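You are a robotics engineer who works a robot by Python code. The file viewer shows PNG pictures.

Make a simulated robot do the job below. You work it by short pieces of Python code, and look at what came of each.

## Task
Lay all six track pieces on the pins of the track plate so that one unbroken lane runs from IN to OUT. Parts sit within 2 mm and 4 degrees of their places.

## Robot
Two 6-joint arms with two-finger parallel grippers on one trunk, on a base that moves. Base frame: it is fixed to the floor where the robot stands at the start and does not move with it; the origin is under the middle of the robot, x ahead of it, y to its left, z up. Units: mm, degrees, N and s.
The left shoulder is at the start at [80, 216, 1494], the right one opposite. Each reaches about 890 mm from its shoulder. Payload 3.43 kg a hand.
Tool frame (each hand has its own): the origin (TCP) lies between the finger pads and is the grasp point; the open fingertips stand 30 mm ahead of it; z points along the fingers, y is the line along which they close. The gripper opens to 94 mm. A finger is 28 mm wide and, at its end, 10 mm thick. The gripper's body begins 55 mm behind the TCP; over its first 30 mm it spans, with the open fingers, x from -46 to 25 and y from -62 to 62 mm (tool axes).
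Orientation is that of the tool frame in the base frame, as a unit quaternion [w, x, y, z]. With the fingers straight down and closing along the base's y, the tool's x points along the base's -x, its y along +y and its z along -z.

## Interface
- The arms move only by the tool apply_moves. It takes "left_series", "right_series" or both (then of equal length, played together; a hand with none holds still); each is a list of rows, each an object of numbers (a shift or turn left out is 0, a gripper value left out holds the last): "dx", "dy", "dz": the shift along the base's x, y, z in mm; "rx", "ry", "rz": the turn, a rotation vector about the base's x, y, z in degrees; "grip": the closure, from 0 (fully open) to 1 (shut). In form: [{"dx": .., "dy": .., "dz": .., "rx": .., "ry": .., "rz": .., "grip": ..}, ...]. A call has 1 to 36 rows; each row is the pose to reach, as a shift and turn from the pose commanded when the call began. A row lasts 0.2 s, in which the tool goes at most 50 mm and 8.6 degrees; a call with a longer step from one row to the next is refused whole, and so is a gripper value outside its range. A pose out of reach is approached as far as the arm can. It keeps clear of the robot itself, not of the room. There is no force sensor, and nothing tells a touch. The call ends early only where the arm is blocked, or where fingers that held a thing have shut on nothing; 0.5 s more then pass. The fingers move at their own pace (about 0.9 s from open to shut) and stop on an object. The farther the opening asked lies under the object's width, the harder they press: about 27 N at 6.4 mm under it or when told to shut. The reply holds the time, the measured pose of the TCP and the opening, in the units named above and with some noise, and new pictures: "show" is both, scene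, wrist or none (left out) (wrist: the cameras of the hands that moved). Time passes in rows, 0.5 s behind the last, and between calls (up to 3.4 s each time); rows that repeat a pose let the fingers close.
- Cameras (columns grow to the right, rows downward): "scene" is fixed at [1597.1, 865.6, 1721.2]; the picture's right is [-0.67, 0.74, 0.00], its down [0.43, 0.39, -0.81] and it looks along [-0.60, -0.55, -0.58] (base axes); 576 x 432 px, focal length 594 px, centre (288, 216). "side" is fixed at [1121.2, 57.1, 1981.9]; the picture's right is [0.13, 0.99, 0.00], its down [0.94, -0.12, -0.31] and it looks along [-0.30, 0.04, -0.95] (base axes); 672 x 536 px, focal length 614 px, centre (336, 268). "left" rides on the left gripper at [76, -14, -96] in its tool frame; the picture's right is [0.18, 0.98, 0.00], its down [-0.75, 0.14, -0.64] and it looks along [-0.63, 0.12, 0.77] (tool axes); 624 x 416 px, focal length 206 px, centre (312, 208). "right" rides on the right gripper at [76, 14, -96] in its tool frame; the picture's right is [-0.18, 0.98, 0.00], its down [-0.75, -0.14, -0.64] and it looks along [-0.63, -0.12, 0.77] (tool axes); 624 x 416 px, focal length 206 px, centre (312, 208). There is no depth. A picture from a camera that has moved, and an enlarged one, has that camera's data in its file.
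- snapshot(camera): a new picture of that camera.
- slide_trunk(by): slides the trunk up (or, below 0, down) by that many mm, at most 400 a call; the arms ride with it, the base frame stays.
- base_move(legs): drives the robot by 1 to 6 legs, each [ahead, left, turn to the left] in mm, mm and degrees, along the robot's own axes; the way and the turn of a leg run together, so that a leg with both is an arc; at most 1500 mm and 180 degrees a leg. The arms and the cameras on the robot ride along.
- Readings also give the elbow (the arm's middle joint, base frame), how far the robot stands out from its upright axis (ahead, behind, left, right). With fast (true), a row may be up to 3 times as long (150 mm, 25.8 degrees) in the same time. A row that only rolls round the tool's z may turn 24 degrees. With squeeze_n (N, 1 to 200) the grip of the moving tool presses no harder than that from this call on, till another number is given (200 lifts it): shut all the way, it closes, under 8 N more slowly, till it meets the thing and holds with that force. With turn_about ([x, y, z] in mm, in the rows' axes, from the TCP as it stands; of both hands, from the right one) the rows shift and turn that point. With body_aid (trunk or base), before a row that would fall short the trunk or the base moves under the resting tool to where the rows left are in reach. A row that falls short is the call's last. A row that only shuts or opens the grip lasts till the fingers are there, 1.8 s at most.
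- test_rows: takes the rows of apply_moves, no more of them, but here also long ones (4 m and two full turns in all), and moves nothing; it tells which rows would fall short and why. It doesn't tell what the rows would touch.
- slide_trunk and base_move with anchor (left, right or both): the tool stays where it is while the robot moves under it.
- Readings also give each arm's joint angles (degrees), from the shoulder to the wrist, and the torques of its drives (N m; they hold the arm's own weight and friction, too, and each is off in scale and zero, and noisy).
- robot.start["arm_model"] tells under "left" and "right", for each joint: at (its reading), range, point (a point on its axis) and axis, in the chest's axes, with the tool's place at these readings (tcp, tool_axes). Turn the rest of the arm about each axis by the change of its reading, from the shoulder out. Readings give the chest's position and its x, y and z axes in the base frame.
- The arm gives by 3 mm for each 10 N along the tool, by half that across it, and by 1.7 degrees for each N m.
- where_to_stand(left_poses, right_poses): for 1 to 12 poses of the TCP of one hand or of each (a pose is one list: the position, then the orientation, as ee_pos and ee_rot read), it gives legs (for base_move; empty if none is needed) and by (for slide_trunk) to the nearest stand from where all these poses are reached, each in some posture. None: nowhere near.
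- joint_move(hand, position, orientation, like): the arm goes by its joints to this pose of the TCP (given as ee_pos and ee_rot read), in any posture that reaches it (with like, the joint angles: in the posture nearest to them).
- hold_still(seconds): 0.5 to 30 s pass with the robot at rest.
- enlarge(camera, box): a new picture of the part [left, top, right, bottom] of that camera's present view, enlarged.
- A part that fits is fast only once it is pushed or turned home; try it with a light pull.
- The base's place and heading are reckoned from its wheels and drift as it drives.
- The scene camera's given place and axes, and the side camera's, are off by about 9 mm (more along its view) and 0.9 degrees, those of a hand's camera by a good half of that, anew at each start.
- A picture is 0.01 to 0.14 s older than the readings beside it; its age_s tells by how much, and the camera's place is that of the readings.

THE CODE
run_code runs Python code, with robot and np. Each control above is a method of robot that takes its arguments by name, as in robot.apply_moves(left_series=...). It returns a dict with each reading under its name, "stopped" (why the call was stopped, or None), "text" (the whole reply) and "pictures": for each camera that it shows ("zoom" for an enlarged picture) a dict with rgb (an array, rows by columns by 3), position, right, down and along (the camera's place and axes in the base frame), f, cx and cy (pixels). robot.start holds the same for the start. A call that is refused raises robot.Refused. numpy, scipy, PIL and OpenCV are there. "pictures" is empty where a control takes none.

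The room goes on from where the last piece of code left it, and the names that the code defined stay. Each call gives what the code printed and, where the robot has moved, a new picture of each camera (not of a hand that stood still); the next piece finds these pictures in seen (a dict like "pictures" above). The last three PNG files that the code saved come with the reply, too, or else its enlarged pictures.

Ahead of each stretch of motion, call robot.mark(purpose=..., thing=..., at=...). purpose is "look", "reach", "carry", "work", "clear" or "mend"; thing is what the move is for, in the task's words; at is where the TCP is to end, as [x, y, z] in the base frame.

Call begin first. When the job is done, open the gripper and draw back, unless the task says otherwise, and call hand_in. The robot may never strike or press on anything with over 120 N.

Request:
begin()

```text
The code runs in /workdir/runs/start0.
time_s: 0.0
left_ee_pos: [612.7, 255.4, 1105.3]
left_ee_rot: [0.0, 0.0, 1.0, 0.0]
left_gripper_width: 94.2
left_joint angles: [4.4, 33.3, 0.0, 81.5, 0.0, -114.7, -4.4]
left_joint torques: [-0.25, 14.48, 0.63, 6.66, -0.1, 0.07, 0.09]
left_elbow: [308.9, 232.4, 1212.0]
right_ee_pos: [429.5, -170.4, 999.2]
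right_ee_rot: [0.0, 0.0, 1.0, 0.0]
right_gripper_width: 93.9
right_joint angles: [-7.5, 0.5, 0.0, 109.4, 0.0, -109.8, 7.5]
right_joint torques: [0.38, 11.52, -0.68, 6.53, -0.1, -0.22, -0.08]
right_elbow: [120.0, -211.1, 1129.3]
trunk travel left (down, up): [-825.0, 15.0]
robot x, y, heading: [2.0, 2.9, 0.2]
stands out: [658.0, 332.0, 319.0, 304.0]
chest position: [0.3, 0.5, 1494.3]
chest axes: [[1.0, 0.0, -0.0002], [0.0, 1.0, 0.0], [0.0002, 0.0, 1.0]]
at 0 s; pictures: scene, right, left, side
```

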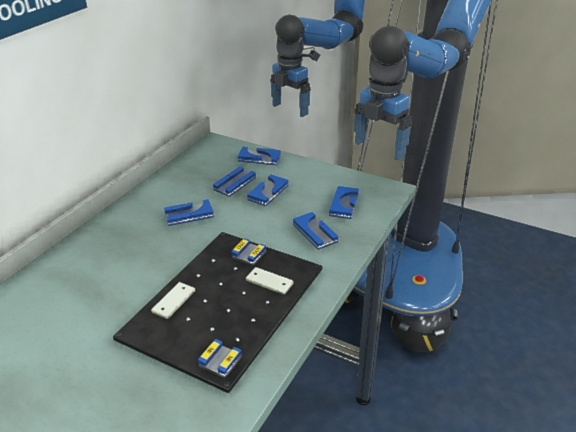

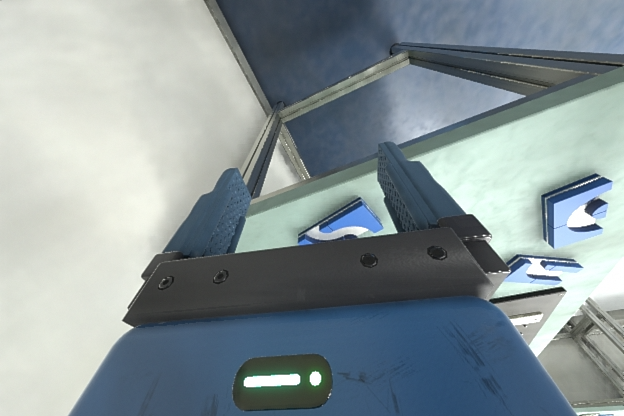

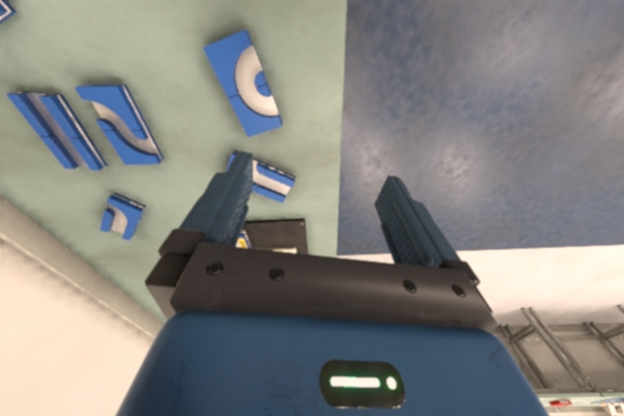

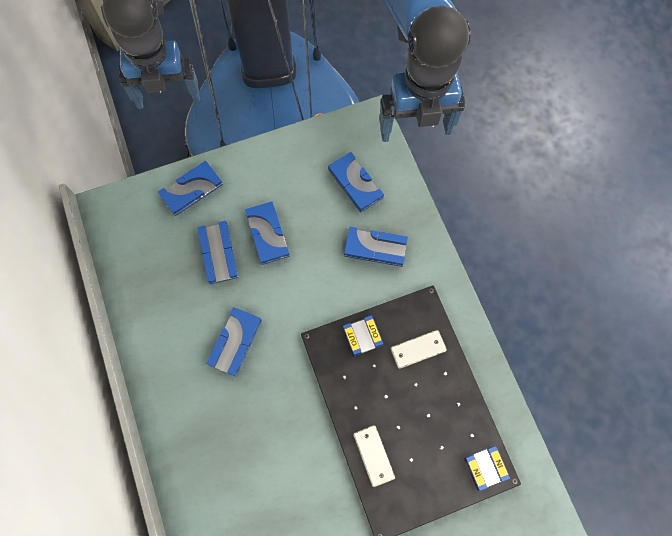

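```python
import numpy as np, json
from PIL import Image
print(robot.start.keys())
for k,v in robot.start['pictures'].items():
    print(k,{a:(b if a!='rgb' else b.shape) for a,b in v.items()})
print(json.dumps(robot.start['arm_model'],default=str))
z1=robot.enlarge(camera='side',box=[290,270,540,536])
z2=robot.enlarge(camera='side',box=[150,140,420,390])
print(z1['text'])
print({a:(b if a!='rgb' else b.shape) for a,b in z1['pictures']['zoom'].items()})
```

```text
dict_keys(['stopped', 'text', 'time_s', 'left_ee_pos', 'left_ee_rot', 'left_gripper_width', 'left_joint angles', 'left_joint torques', 'left_elbow', 'right_ee_pos', 'right_ee_rot', 'right_gripper_width', 'right_joint angles', 'right_joint torques', 'right_elbow', 'trunk travel left (down, up)', 'robot x, y, heading', 'stands out', 'chest position', 'chest axes', 'pictures', 'arm_model'])
scene {'position': array([1597.1,  865.6, 1721.2]), 'right': array([-0.6745,  0.7383,  0.    ]), 'down': array([ 0.429 ,  0.3919, -0.8139]), 'along': array([-0.6008, -0.549 , -0.5811]), 'f': 593.5, 'cx': 288.0, 'cy': 216.0, 'age_s': 0.045, 'rgb': (432, 576, 3)}
right {'position': array([ 352.1, -154.1, 1097.8]), 'right': array([1.852e-01, 9.827e-01, 9.000e-04]), 'down': array([ 0.7528, -0.1424,  0.6426]), 'along': array([ 0.6316, -0.1184, -0.7661]), 'f': 206.4, 'cx': 312.0, 'cy': 208.0, 'age_s': 0.046, 'rgb': (416, 624, 3)}
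left {'position': array([ 535.5,  242.9, 1201.7]), 'right': array([-0.1838,  0.983 ,  0.0014]), 'down': array([0.7538, 0.1401, 0.6421]), 'along': array([ 0.6309,  0.119 , -0.7666]), 'f': 206.4, 'cx': 312.0, 'cy': 208.0, 'age_s': 0.044, 'rgb': (416, 624, 3)}
side {'position': array([1121.2,   57.1, 1981.9]), 'right': array([0.1307, 0.9914, 0.    ]), 'down': array([ 0.9435, -0.1244, -0.3072]), 'along': array([-0.3046,  0.0402, -0.9516]), 'f': 613.8, 'cx': 336.0, 'cy': 268.0, 'age_s': 0.019, 'rgb': (536, 672, 3)}
{"left": {"at": [4.43, 33.25, 0.0, 81.46, 0.0, -114.71, -4.43], "range": [[-107.0, 107.0], [-66.0, 124.0], [0.0, 0.0], [2.0, 147.0], [-164.0, 164.0], [-115.0, 115.0], [-172.0, 172.0]], "point": [[79.6, 215.6, 102.1], [79.6, 215.6, 0.2], [139.1, 220.2, -90.7], [308.7, 233.4, -282.5], [416.2, 241.7, -273.6], [611.7, 256.8, -183.3], [611.7, 256.8, -253.3]], "axis": [[-0.0002, 0.0, 1.0], [0.0772, -0.997, 0.0], [0.0, 0.0, 0.0], [0.0772, -0.997, 0.0], [-0.9056, -0.0702, -0.4183], [0.0773, -0.997, 0.0], [-0.0002, -0.0001, 1.0]], "slides": [false, false, false, false, false, false, false], "tcp": [611.8, 256.8, -388.3], "tool_axes": [[-1.0, 0.0, -0.0002], [0.0, 1.0, 0.0001], [0.0002, 0.0001, -1.0]]}, "right": {"at": [-7.45, 0.45, 0.0, 109.4, 0.0, -109.85, 7.45], "range": [[-107.0, 107.0], [-66.0, 124.0], [0.0, 0.0], [2.0, 147.0], [-164.0, 164.0], [-115.0, 115.0], [-172.0, 172.0]], "point": [[79.6, -215.7, 102.1], [79.6, -215.7, 0.2], [80.5, -215.5, -108.5], [119.3, -210.5, -361.9], [226.5, -196.5, -362.2], [427.9, -170.1, -288.8], [427.9, -170.1, -358.8]], "axis": [[0.0002, 0.0, -1.0], [0.1297, -0.9916, 0.0], [0.0, 0.0, 0.0], [0.1297, -0.9916, 0.0], [0.9326, 0.122, 0.3398], [0.1297, -0.9916, 0.0001], [0.0002, 0.0, -1.0]], "slides": [false, false, false, false, false, false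, false], "tcp": [427.9, -170.1, -493.8], "tool_axes": [[-1.0, 0.0, -0.0002], [0.0, 1.0, 0.0], [0.0002, 0.0, -1.0]]}}
2.02 times; it has an f, cx and cy of its own
{'position': array([1121.2,   57.1, 1981.9]), 'right': array([0.1307, 0.9914, 0.    ]), 'down': array([ 0.9435, -0.1244, -0.3072]), 'along': array([-0.3046,  0.0402, -0.9516]), 'f': 1236.9, 'cx': 176.8, 'cy': -4.0, 'age_s': 0.019, 'rgb': (536, 672, 3)}
at 0 s; pictures: 002_zoom.png, 003_zoom.png
```

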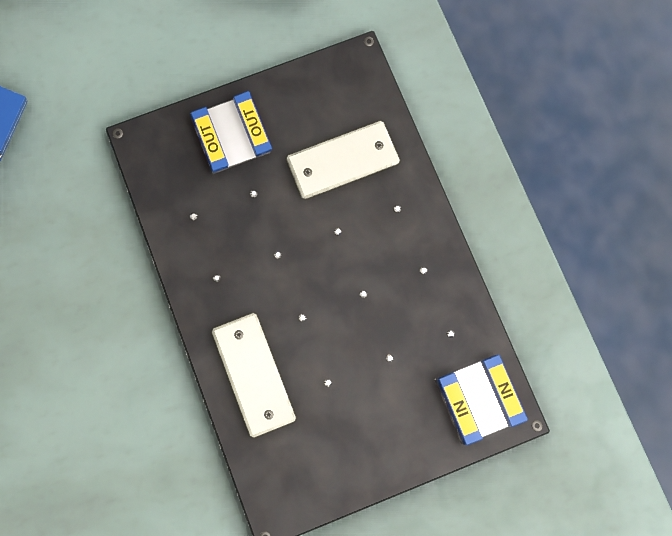

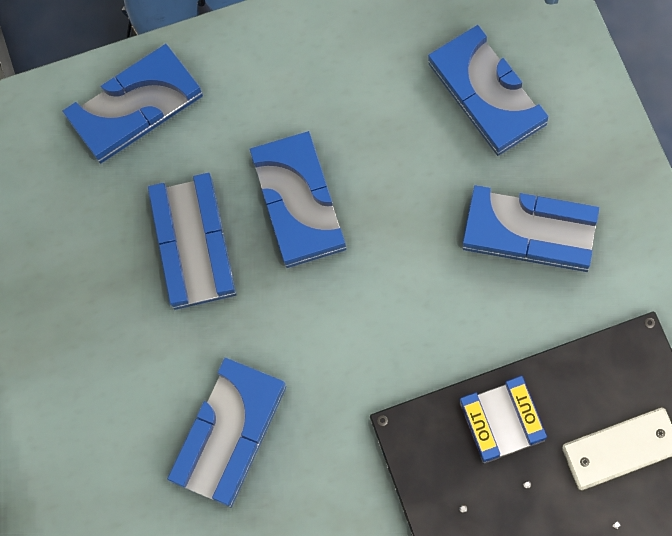

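```python
import os
def zoom(cam,box):
    return robot.enlarge(camera=cam,box=list(box))['pictures']['zoom']
def save(p,name):
    Image.fromarray(np.asarray(p['rgb'] if isinstance(p,dict) else p).astype(np.uint8)).save(name)
side_c={'A':(191,187),'B':(218,252),'C':(267,232),'D':(356,181),'E':(376,246),'F':(235,341)}
Zs={k:zoom('side',(c[0]-56,c[1]-45,c[0]+56,c[1]+45)) for k,c in side_c.items()}
scene_c={'A':(259,155),'B':(234,181),'C':(268,189),'D':(344,202),'E':(316,230),'F':(189,212)}
Zc={k:zoom('scene',(c[0]-48,c[1]-36,c[0]+48,c[1]+36)) for k,c in scene_c.items()}
def mosaic(ps,n=3):
    rows=[np.hstack([p['rgb'] if isinstance(p,dict) else p for p in ps[i:i+n]]) for i in range(0,len(ps),n)]
    return np.vstack(rows)
save(mosaic(list(Zs.values())),'m1.png'); save(mosaic(list(Zc.values())),'m2.png')
```

```text
at 0 s; pictures: m2.png
```

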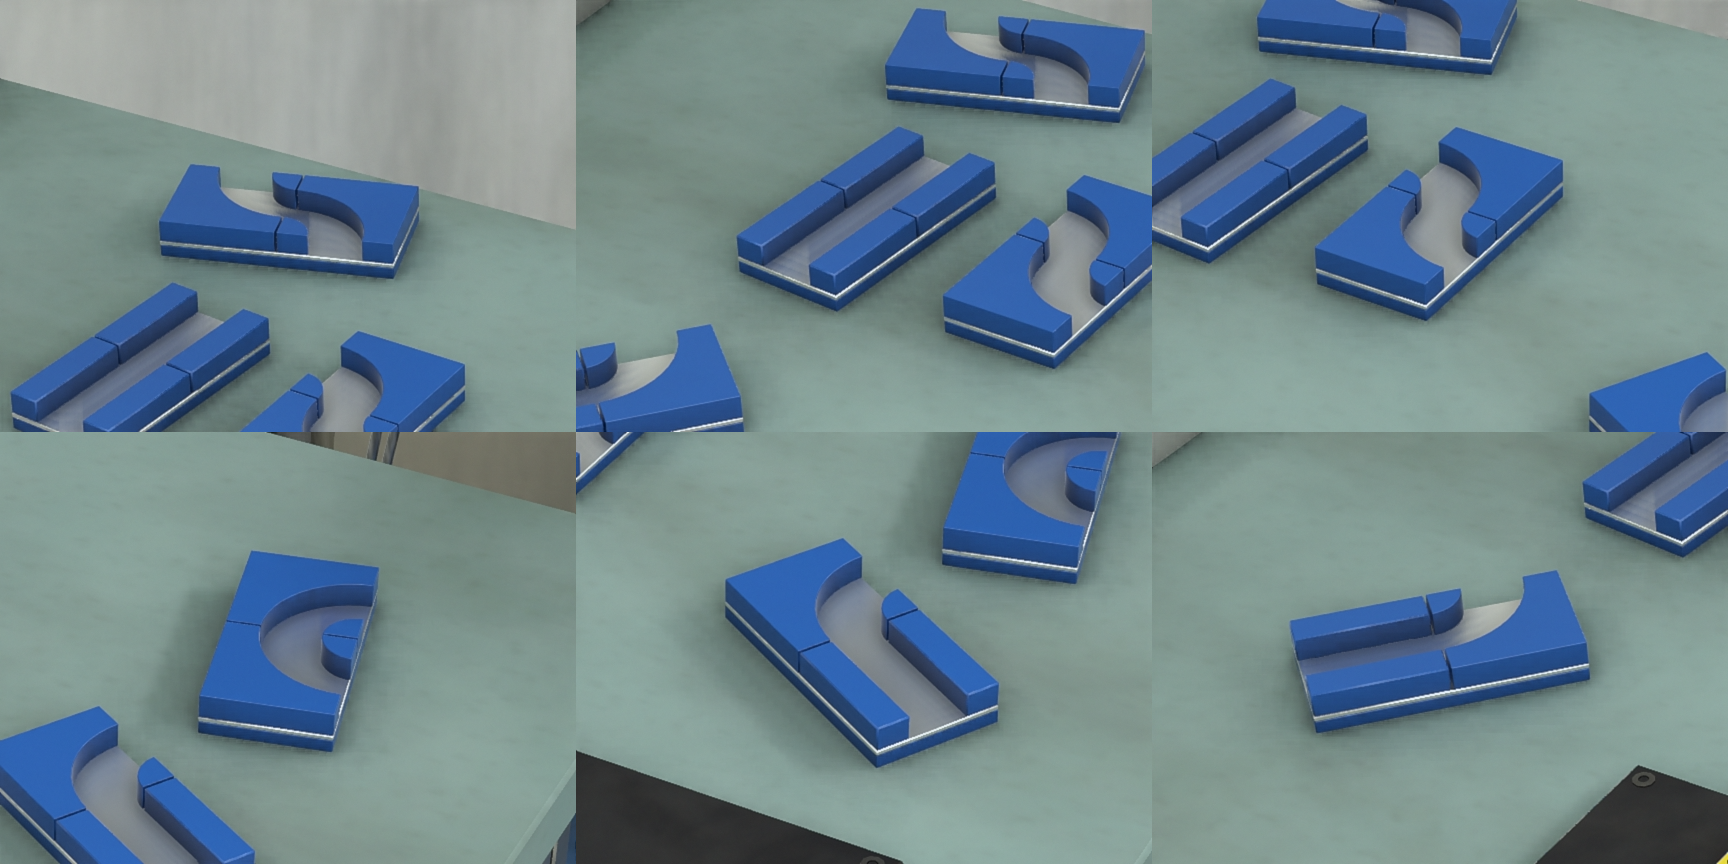

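View /workdir/runs/start0/m1.png

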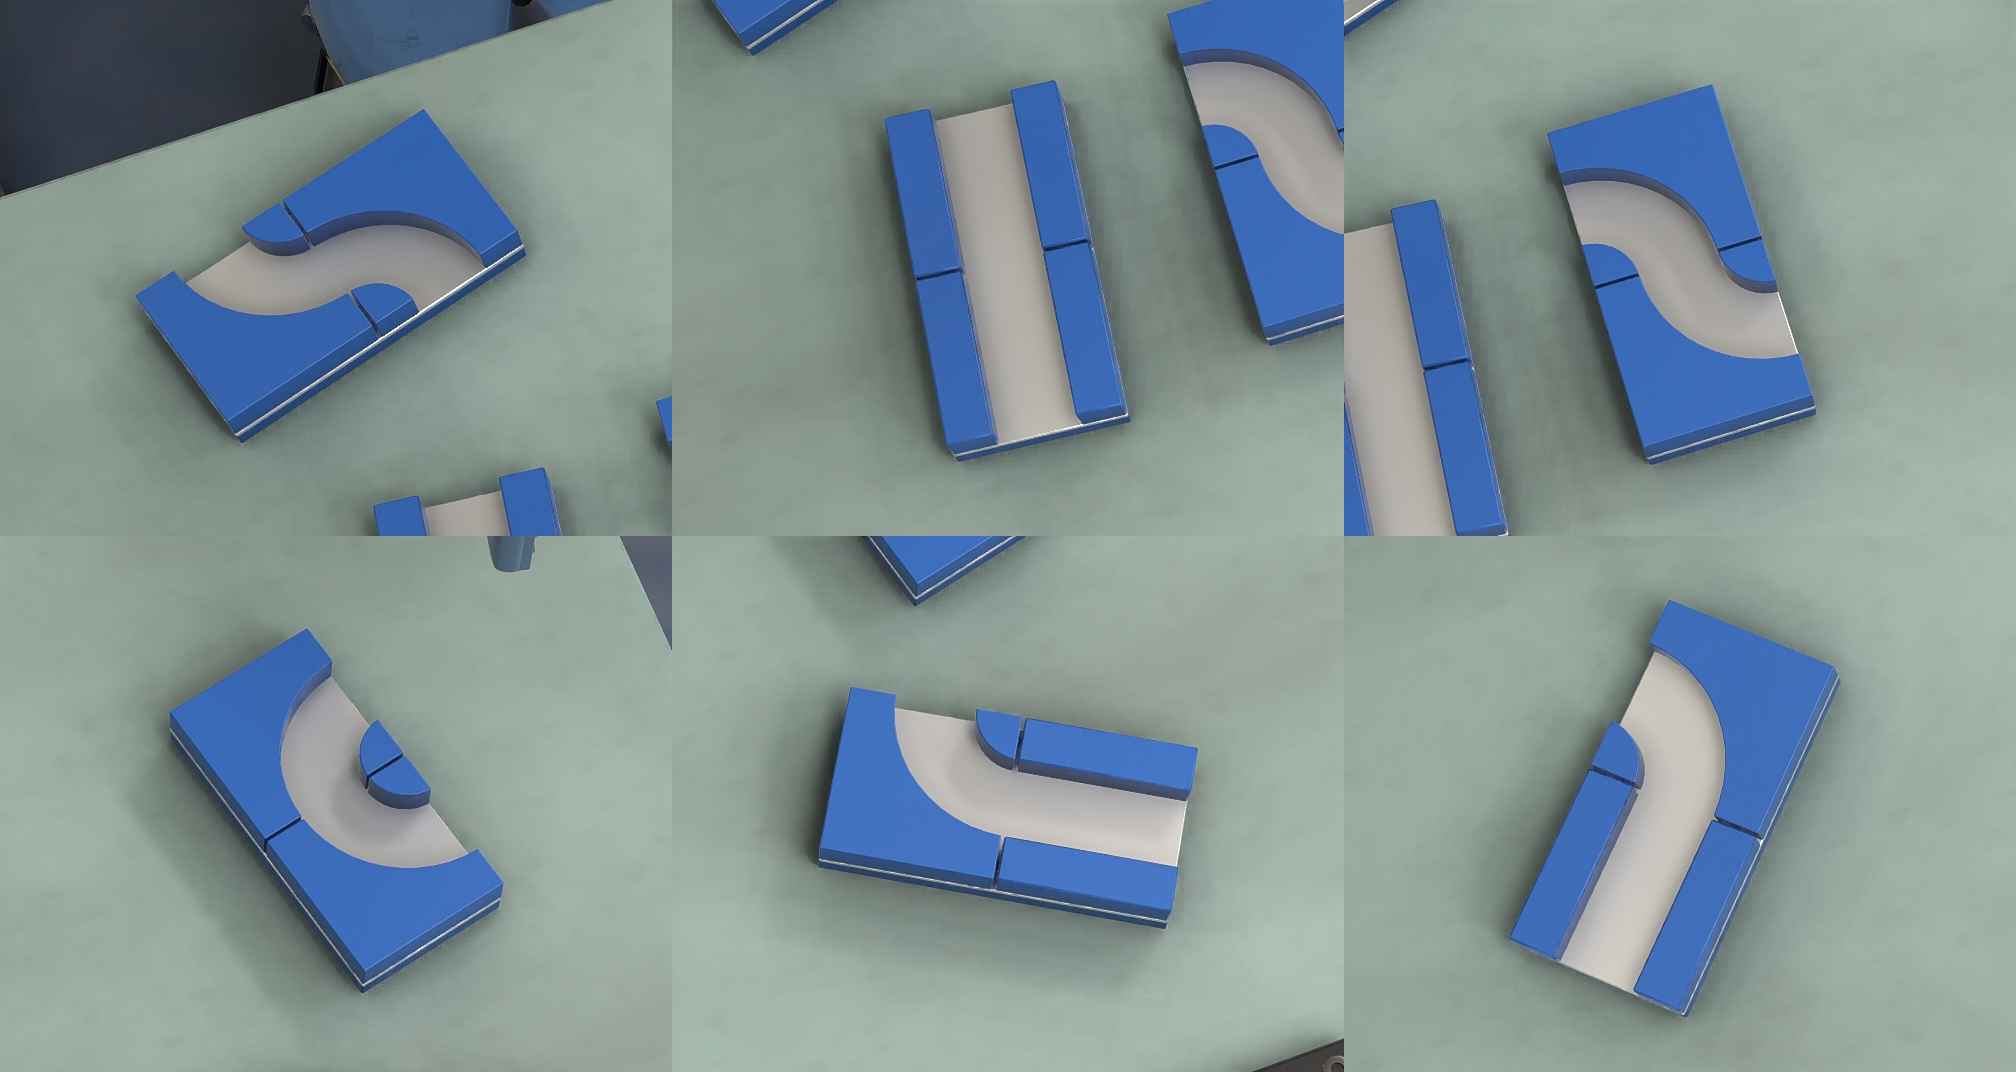

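```python
P1=zoom('scene',(105,225,333,396))
P2=zoom('scene',(180,255,276,327))
P3=zoom('scene',(175,310,271,382))
save(P1,'p1.png');save(P2,'p2.png');save(P3,'p3.png')
```

```text
at 0 s; pictures: p1.png, p2.png, p3.png
```

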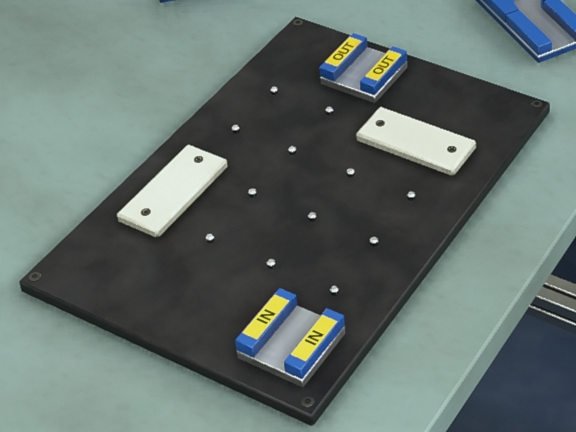

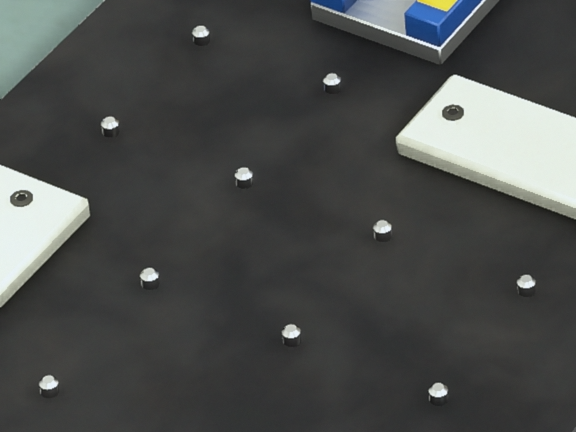

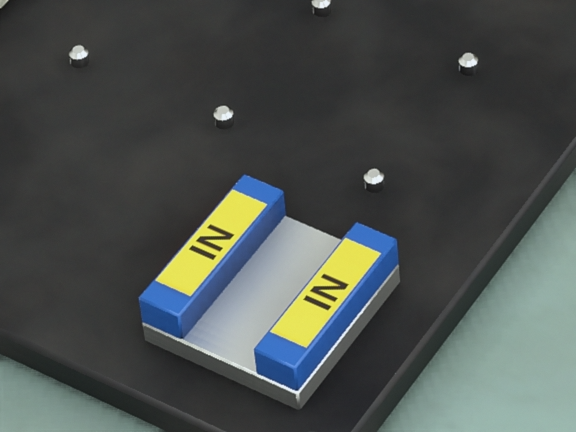

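```python
def ray(p,u,v):
    d=np.array(p['along'])+np.array(p['right'])*(u-p['cx'])/p['f']+np.array(p['down'])*(v-p['cy'])/p['f']
    return np.array(p['position'],float),d/np.linalg.norm(d)
def tri(obs):
    A=np.zeros((3,3));b=np.zeros(3);R=[]
    for p,u,v in obs:
        o,d=ray(p,u,v);M=np.eye(3)-np.outer(d,d);A+=M;b+=M@o;R.append((o,M))
    X=np.linalg.solve(A,b)
    return X,[round(float(np.linalg.norm(M@(X-o))),1) for o,M in R]
def onz(p,u,v,z):
    o,d=ray(p,u,v);return o+d*(z-o[2])/d[2]
def proj(p,X):
    X=np.atleast_2d(X)-p['position'];z=X@p['along']
    return np.c_[p['cx']+p['f']*(X@p['right'])/z,p['cy']+p['f']*(X@p['down'])/z]
np.set_printoptions(precision=2,suppress=True,linewidth=160)
S1=z1['pictures']['zoom']
pins_side={(0,0):(194,216),(0,1):(254,194),(1,0):(217,278),(1,1):(278,255),(1,2):(338,231),(1,3):(398,209),(2,1):(303,318),(2,2):(364,294),(2,3):(424,270),(3,1):(328,383),(3,2):(390,358),(3,3):(451,334)}
pins_scene={(0,0):(274,89),(0,1):(329,109),(1,0):(235,127),(1,1):(292,148),(1,2):(350,171),(1,3):(411,194),(2,1):(252,190),(2,2):(312,214),(2,3):(374,239),(3,1):(210,236),(3,2):(271,261),(3,3):(334,288)}
for k in pins_side: print(k,*tri([(S1,*pins_side[k]),(P1,*pins_scene[k])]))
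for a,b in [((107,128),(296,16)),((374,31),(550,102)),((549,432),(314,413))]: print(*tri([(S1,*a),(P1,*b)]))
# piece C top corners
for a,b in [((1548-1344,133),(1456-1152,128)),((1712-1344,85),(1563-1152,160)),((1811-1344,394),(1426-1152,286)),((1643-1344,445),(1316-1152,250))]: print('C',*tri([(Zs['C'],*a),(Zc['C'],*b)]))
print('Cbottom',*tri([(Zs['C'],1815-1344,412),(Zc['C'],1427-1152,320)]))
st=robot.start['pictures']
print('table corner',*tri([(st['side'],384,96),(st['scene'],417,186)]))
for k in st: save(st[k],'st_'+k+'.png')
L0=zoom('left',(0,10,330,230)); save(L0,'l0.png')
R0=zoom('right',(280,120,624,350)); save(R0,'r0.png')
T0=zoom('scene',(280,170,576,432)); save(T0,'t0.png')
```

```text
(0, 0) [979.69  89.46 906.71] [3.2, 3.2]
(0, 1) [967.54 143.74 908.09] [2.8, 2.8]
(1, 0) [1033.92  101.97  906.43] [2.9, 2.9]
(1, 1) [1021.29  156.57  908.01] [2.3, 2.3]
(1, 2) [1008.26  210.62  908.07] [2.6, 2.6]
(1, 3) [996.15 265.21 909.66] [2.0, 2.0]
(2, 1) [1075.36  169.49  907.92] [2.0, 2.0]
(2, 2) [1062.52  223.84  908.7 ] [1.8, 1.8]
(2, 3) [1049.56  277.86  909.2 ] [1.7, 1.7]
(3, 1) [1129.1   182.14  906.18] [1.3, 1.3]
(3, 2) [1116.18  236.54  907.8 ] [1.3, 1.3]
(3, 3) [1103.75  290.65  908.59] [1.2, 1.2]
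[893.09  23.12 902.61] [4.1, 4.1]
[836.08 273.19 907.76] [2.8, 2.8]
[1188.82  357.31  904.08] [1.0, 1.0]
C [646.54 -56.41 912.36] [6.2, 6.2]
C [637.09  -2.88 914.07] [5.6, 5.6]
C [742.75  17.33 910.47] [5.0, 5.0]
C [752.4  -36.21 908.92] [5.4, 5.4]
Cbottom [742.82  17.39 893.67] [4.9, 4.9]
table corner [426.06 246.03 901.43] [2.4, 2.4]
at 0 s; pictures: l0.png, r0.png, t0.png
```

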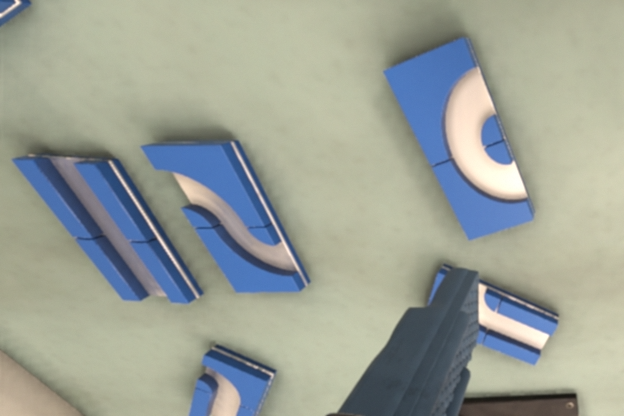

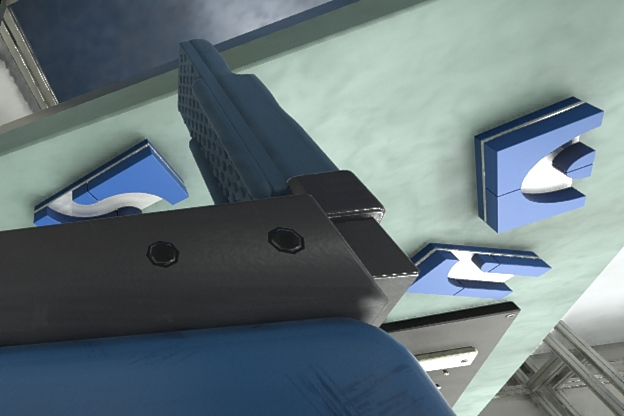

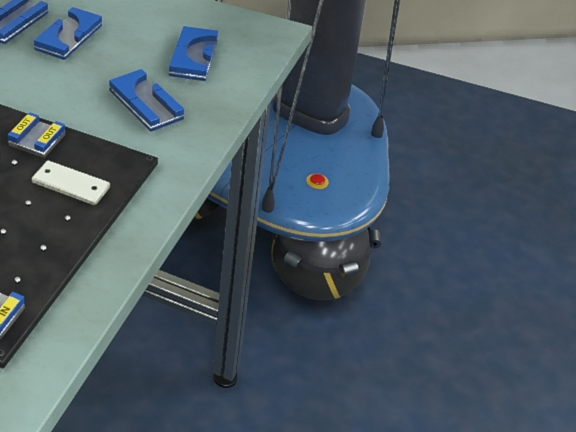

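```python
from scipy.spatial.transform import Rotation as Rot
from scipy.optimize import least_squares
import cv2
# top corners (side zoom), in order round the piece
topc={'A':[(136,296),(424,110),(518,231),(230,420)],
'B':[(886-672,119),(1054-672,81),(1123-672,404),(948-672,443)],
'C':[(204,133),(368,85),(467,394),(299,445)],
'D':[(170,713-536),(307,628-536),(503,883-536),(365,971-536)],
'E':[(851-672,687-536),(1197-672,748-536),(1172-672,910-536),(820-672,848-536)],
'F':[(1670-1344,600-536),(1834-1344,666-536),(1680-1344,1010-536),(1510-1344,937-536)]}
for k,v in topc.items():
    X=np.array([onz(Zs[k],*q,912) for q in v])
    print(k,X.mean(0),[round(np.linalg.norm(X[i]-X[(i+1)%4]),1) for i in range(4)])
for q in [(384,96),(584,536),(76,194),(165,536)]: print(onz(st['side'],*q,896))
T1=zoom('right',(200,0,624,283)); save(T1,'t1.png')
T2=zoom('side',(80,0,500,200)); save(T2,'t2.png')
T3=zoom('scene',(250,0,490,180)); save(T3,'t3.png')
```

```text
A [ 578.96 -153.9   912.  ] [np.float64(110.2), np.float64(54.6), np.float64(109.5), np.float64(54.6)]
B [ 716.39 -111.26  912.  ] [np.float64(53.7), np.float64(110.0), np.float64(54.3), np.float64(109.5)]
C [689.79 -16.6  912.  ] [np.float64(54.1), np.float64(109.7), np.float64(54.1), np.float64(109.8)]
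D [607.31 163.44 912.  ] [np.float64(54.4), np.float64(110.4), np.float64(54.0), np.float64(110.2)]
E [743.92 182.2  912.  ] [np.float64(110.0), np.float64(54.2), np.float64(110.3), np.float64(54.5)]
F [888.4  -93.58 912.  ] [np.float64(54.2), np.float64(110.4), np.float64(55.1), np.float64(109.8)]
[420.15 248.54 896.  ]
[1281.39  443.61  896.  ]
[ 558.74 -375.98  896.  ]
[1192.15 -233.26  896.  ]
at 0 s; pictures: t1.png, t2.png, t3.png
```

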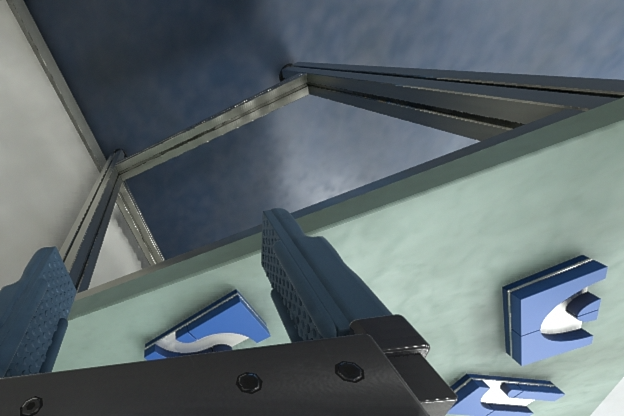

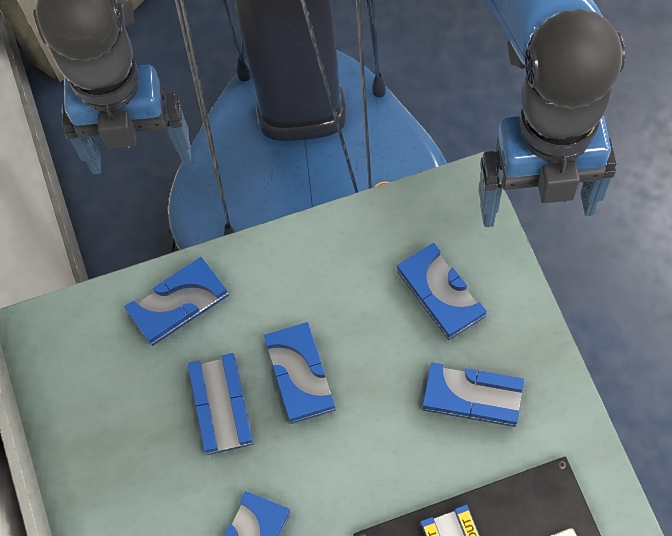

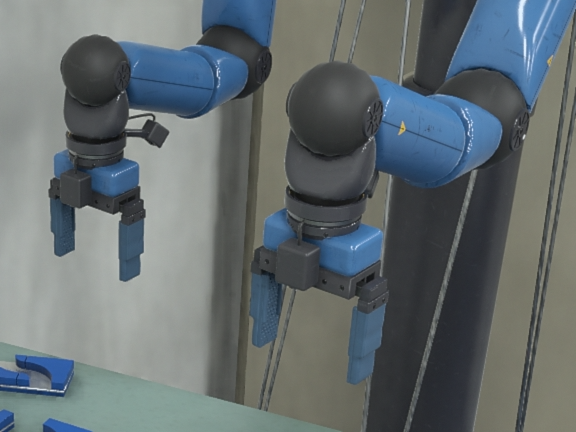

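```python
G1=zoom('scene',(245,55,341,127)); G2=zoom('scene',(335,92,431,164))
G3=zoom('side',(105,30,217,120)); G4=zoom('side',(366,60,478,150))
G5=zoom('right',(140,150,296,290)); G6=zoom('right',(350,125,506,265))
save(mosaic([G1,G2],2),'g1.png'); save(mosaic([G3,G4],2),'g2.png'); save(mosaic([G5,G6],2),'g3.png')
for g in (G5,G6,R0,T1): print(g['position'],g['right'],g['down'],g['along'],g['f'],g['cx'],g['cy'])
r=robot.snapshot(camera='right'); print(r.keys(), r['text'])
```

```text
[ 352.1 -154.1 1097.8] [0.19 0.98 0.  ] [ 0.75 -0.14  0.64] [ 0.63 -0.12 -0.77] 613.3 591.3 172.3
[ 352.1 -154.1 1097.8] [0.19 0.98 0.  ] [ 0.75 -0.14  0.64] [ 0.63 -0.12 -0.77] 613.3 -32.7 246.6
[ 352.1 -154.1 1097.8] [0.19 0.98 0.  ] [ 0.75 -0.14  0.64] [ 0.63 -0.12 -0.77] 373.3 59.7 159.2
[ 352.1 -154.1 1097.8] [0.19 0.98 0.  ] [ 0.75 -0.14  0.64] [ 0.63 -0.12 -0.77] 303.4 165.4 305.8
dict_keys(['stopped', 'text', 'taken', 'pictures']) taken
at 0 s; pictures: g1.png, g2.png, g3.png
```

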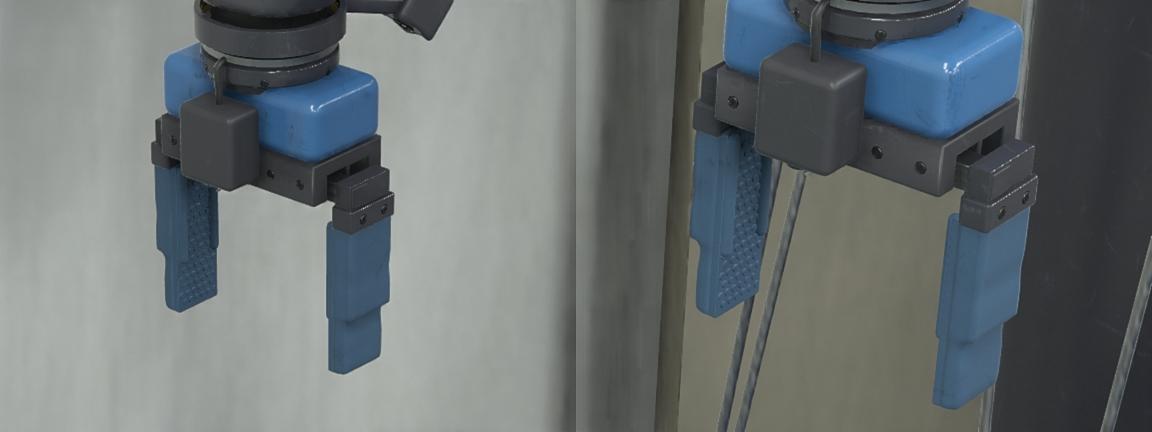

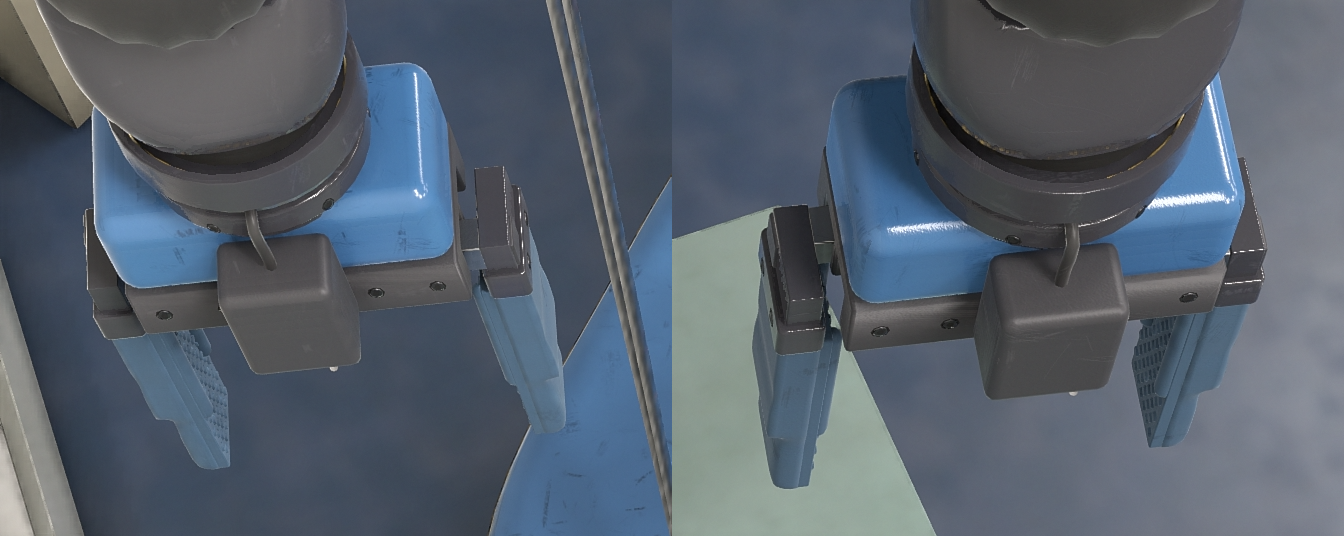

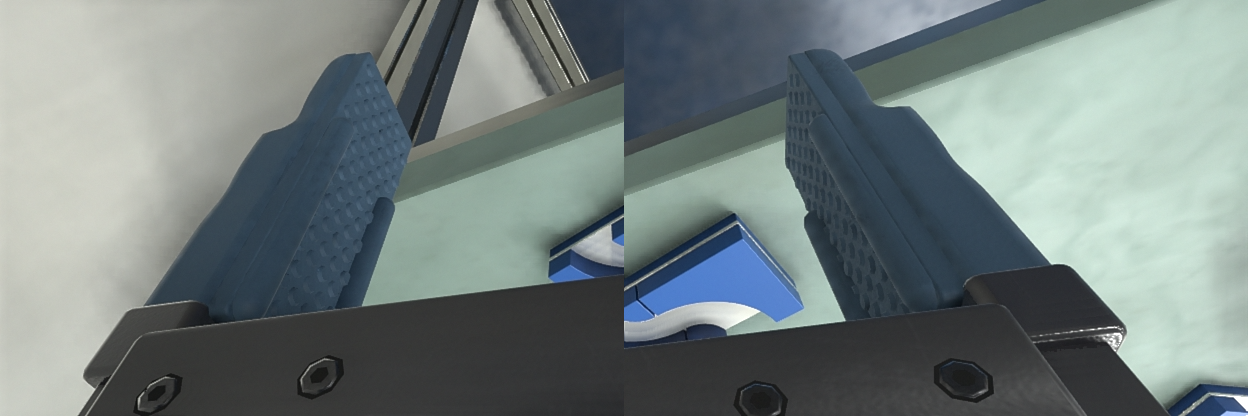

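```python
Q={}
Q['s1']=zoom('side',(300,305,412,395))
Q['s2']=zoom('side',(370,280,482,370))
Q['s3']=zoom('side',(345,400,457,490))
Q['s4']=zoom('side',(420,405,532,495))
Q['s5']=zoom('side',(360,355,472,445))
Q['s6']=zoom('side',(350,446,462,536))
save(mosaic([Q['s%d'%i] for i in range(1,7)],3),'q1.png')
```

```text
at 0 s; pictures: none, as the robot has not moved
```

View /workdir/runs/start0/q1.png

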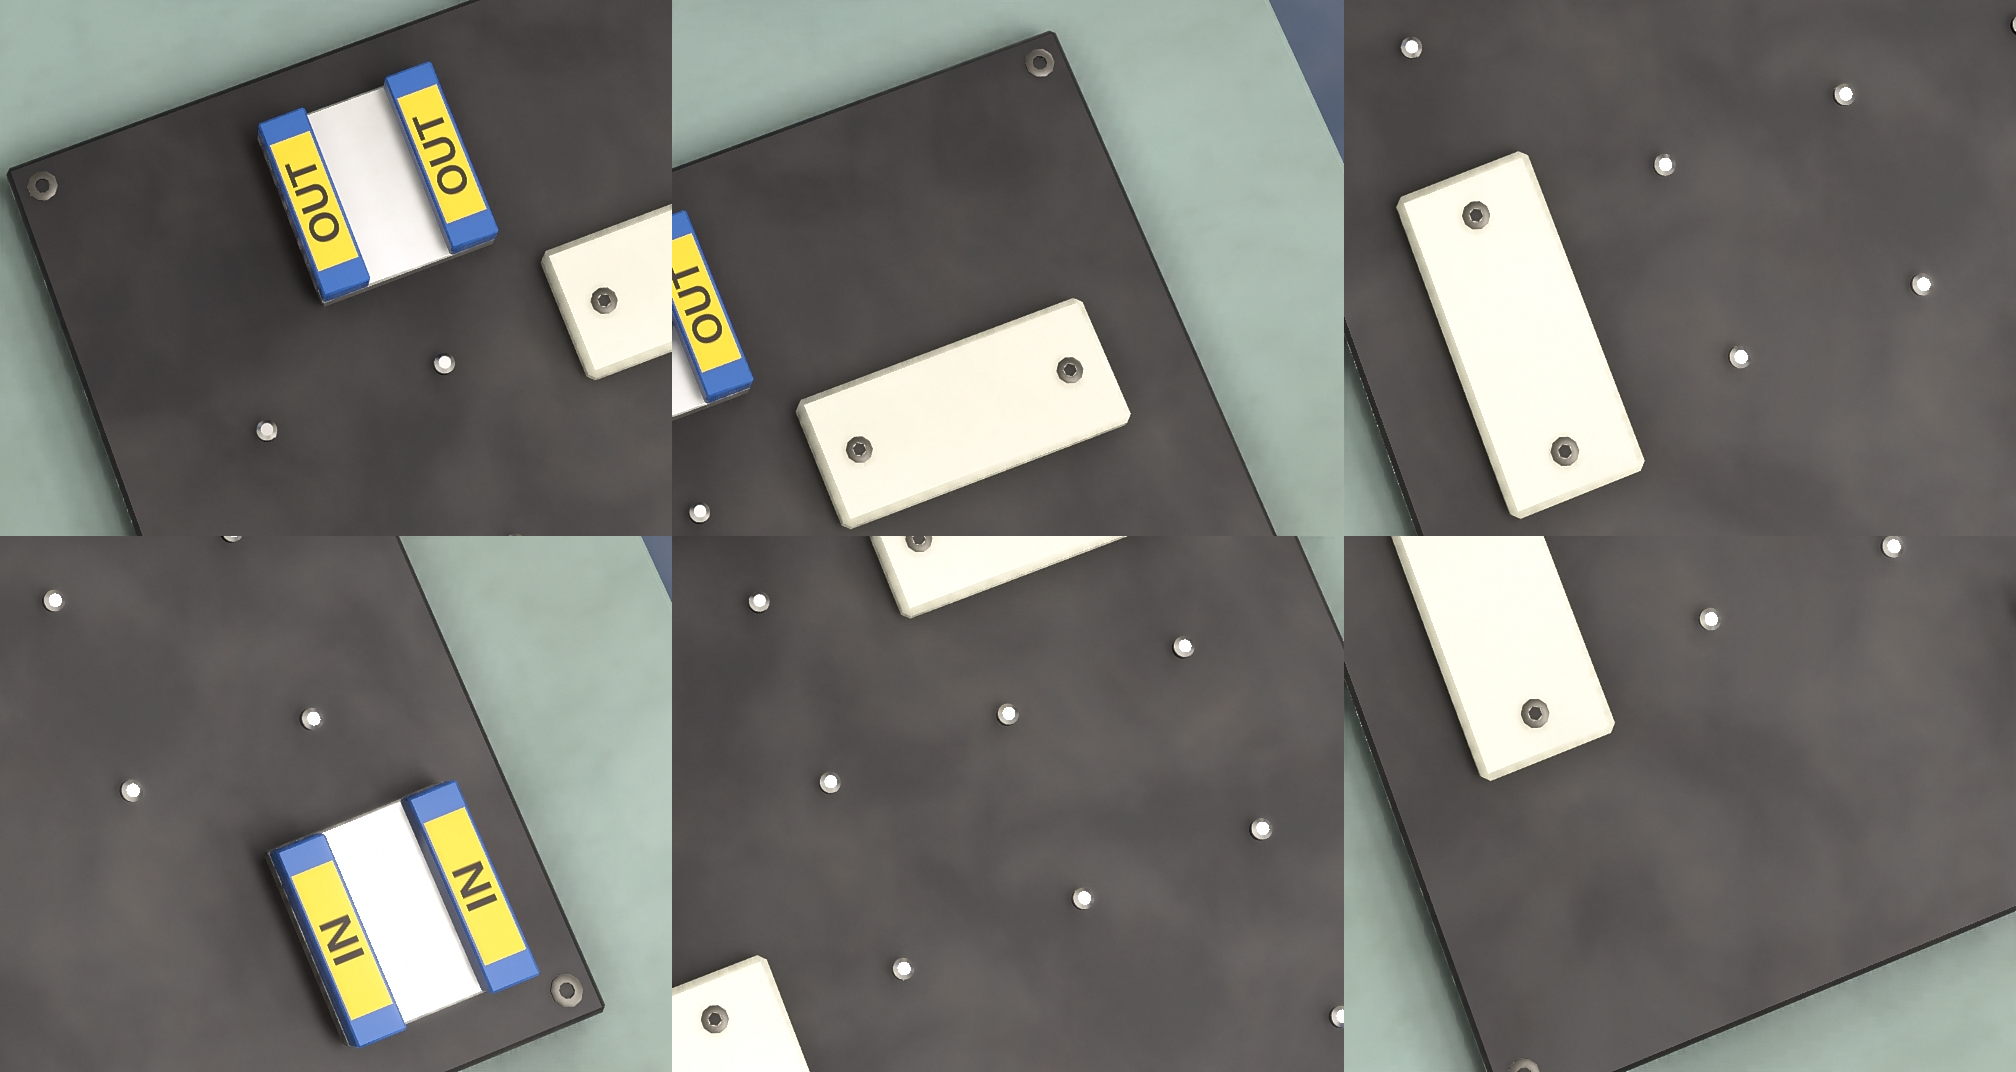

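```python
Q['c1']=zoom('scene',(185,225,281,297))
Q['c2']=zoom('scene',(235,245,331,317))
Q['c3']=zoom('scene',(110,275,206,347))
Q['c4']=zoom('scene',(175,325,271,397))
Q['c5']=zoom('scene',(182,275,278,347))
Q['c6']=P2
save(mosaic([Q['c%d'%i] for i in range(1,7)],3),'q2.png')
```

```text
at 0 s; pictures: q2.png
```

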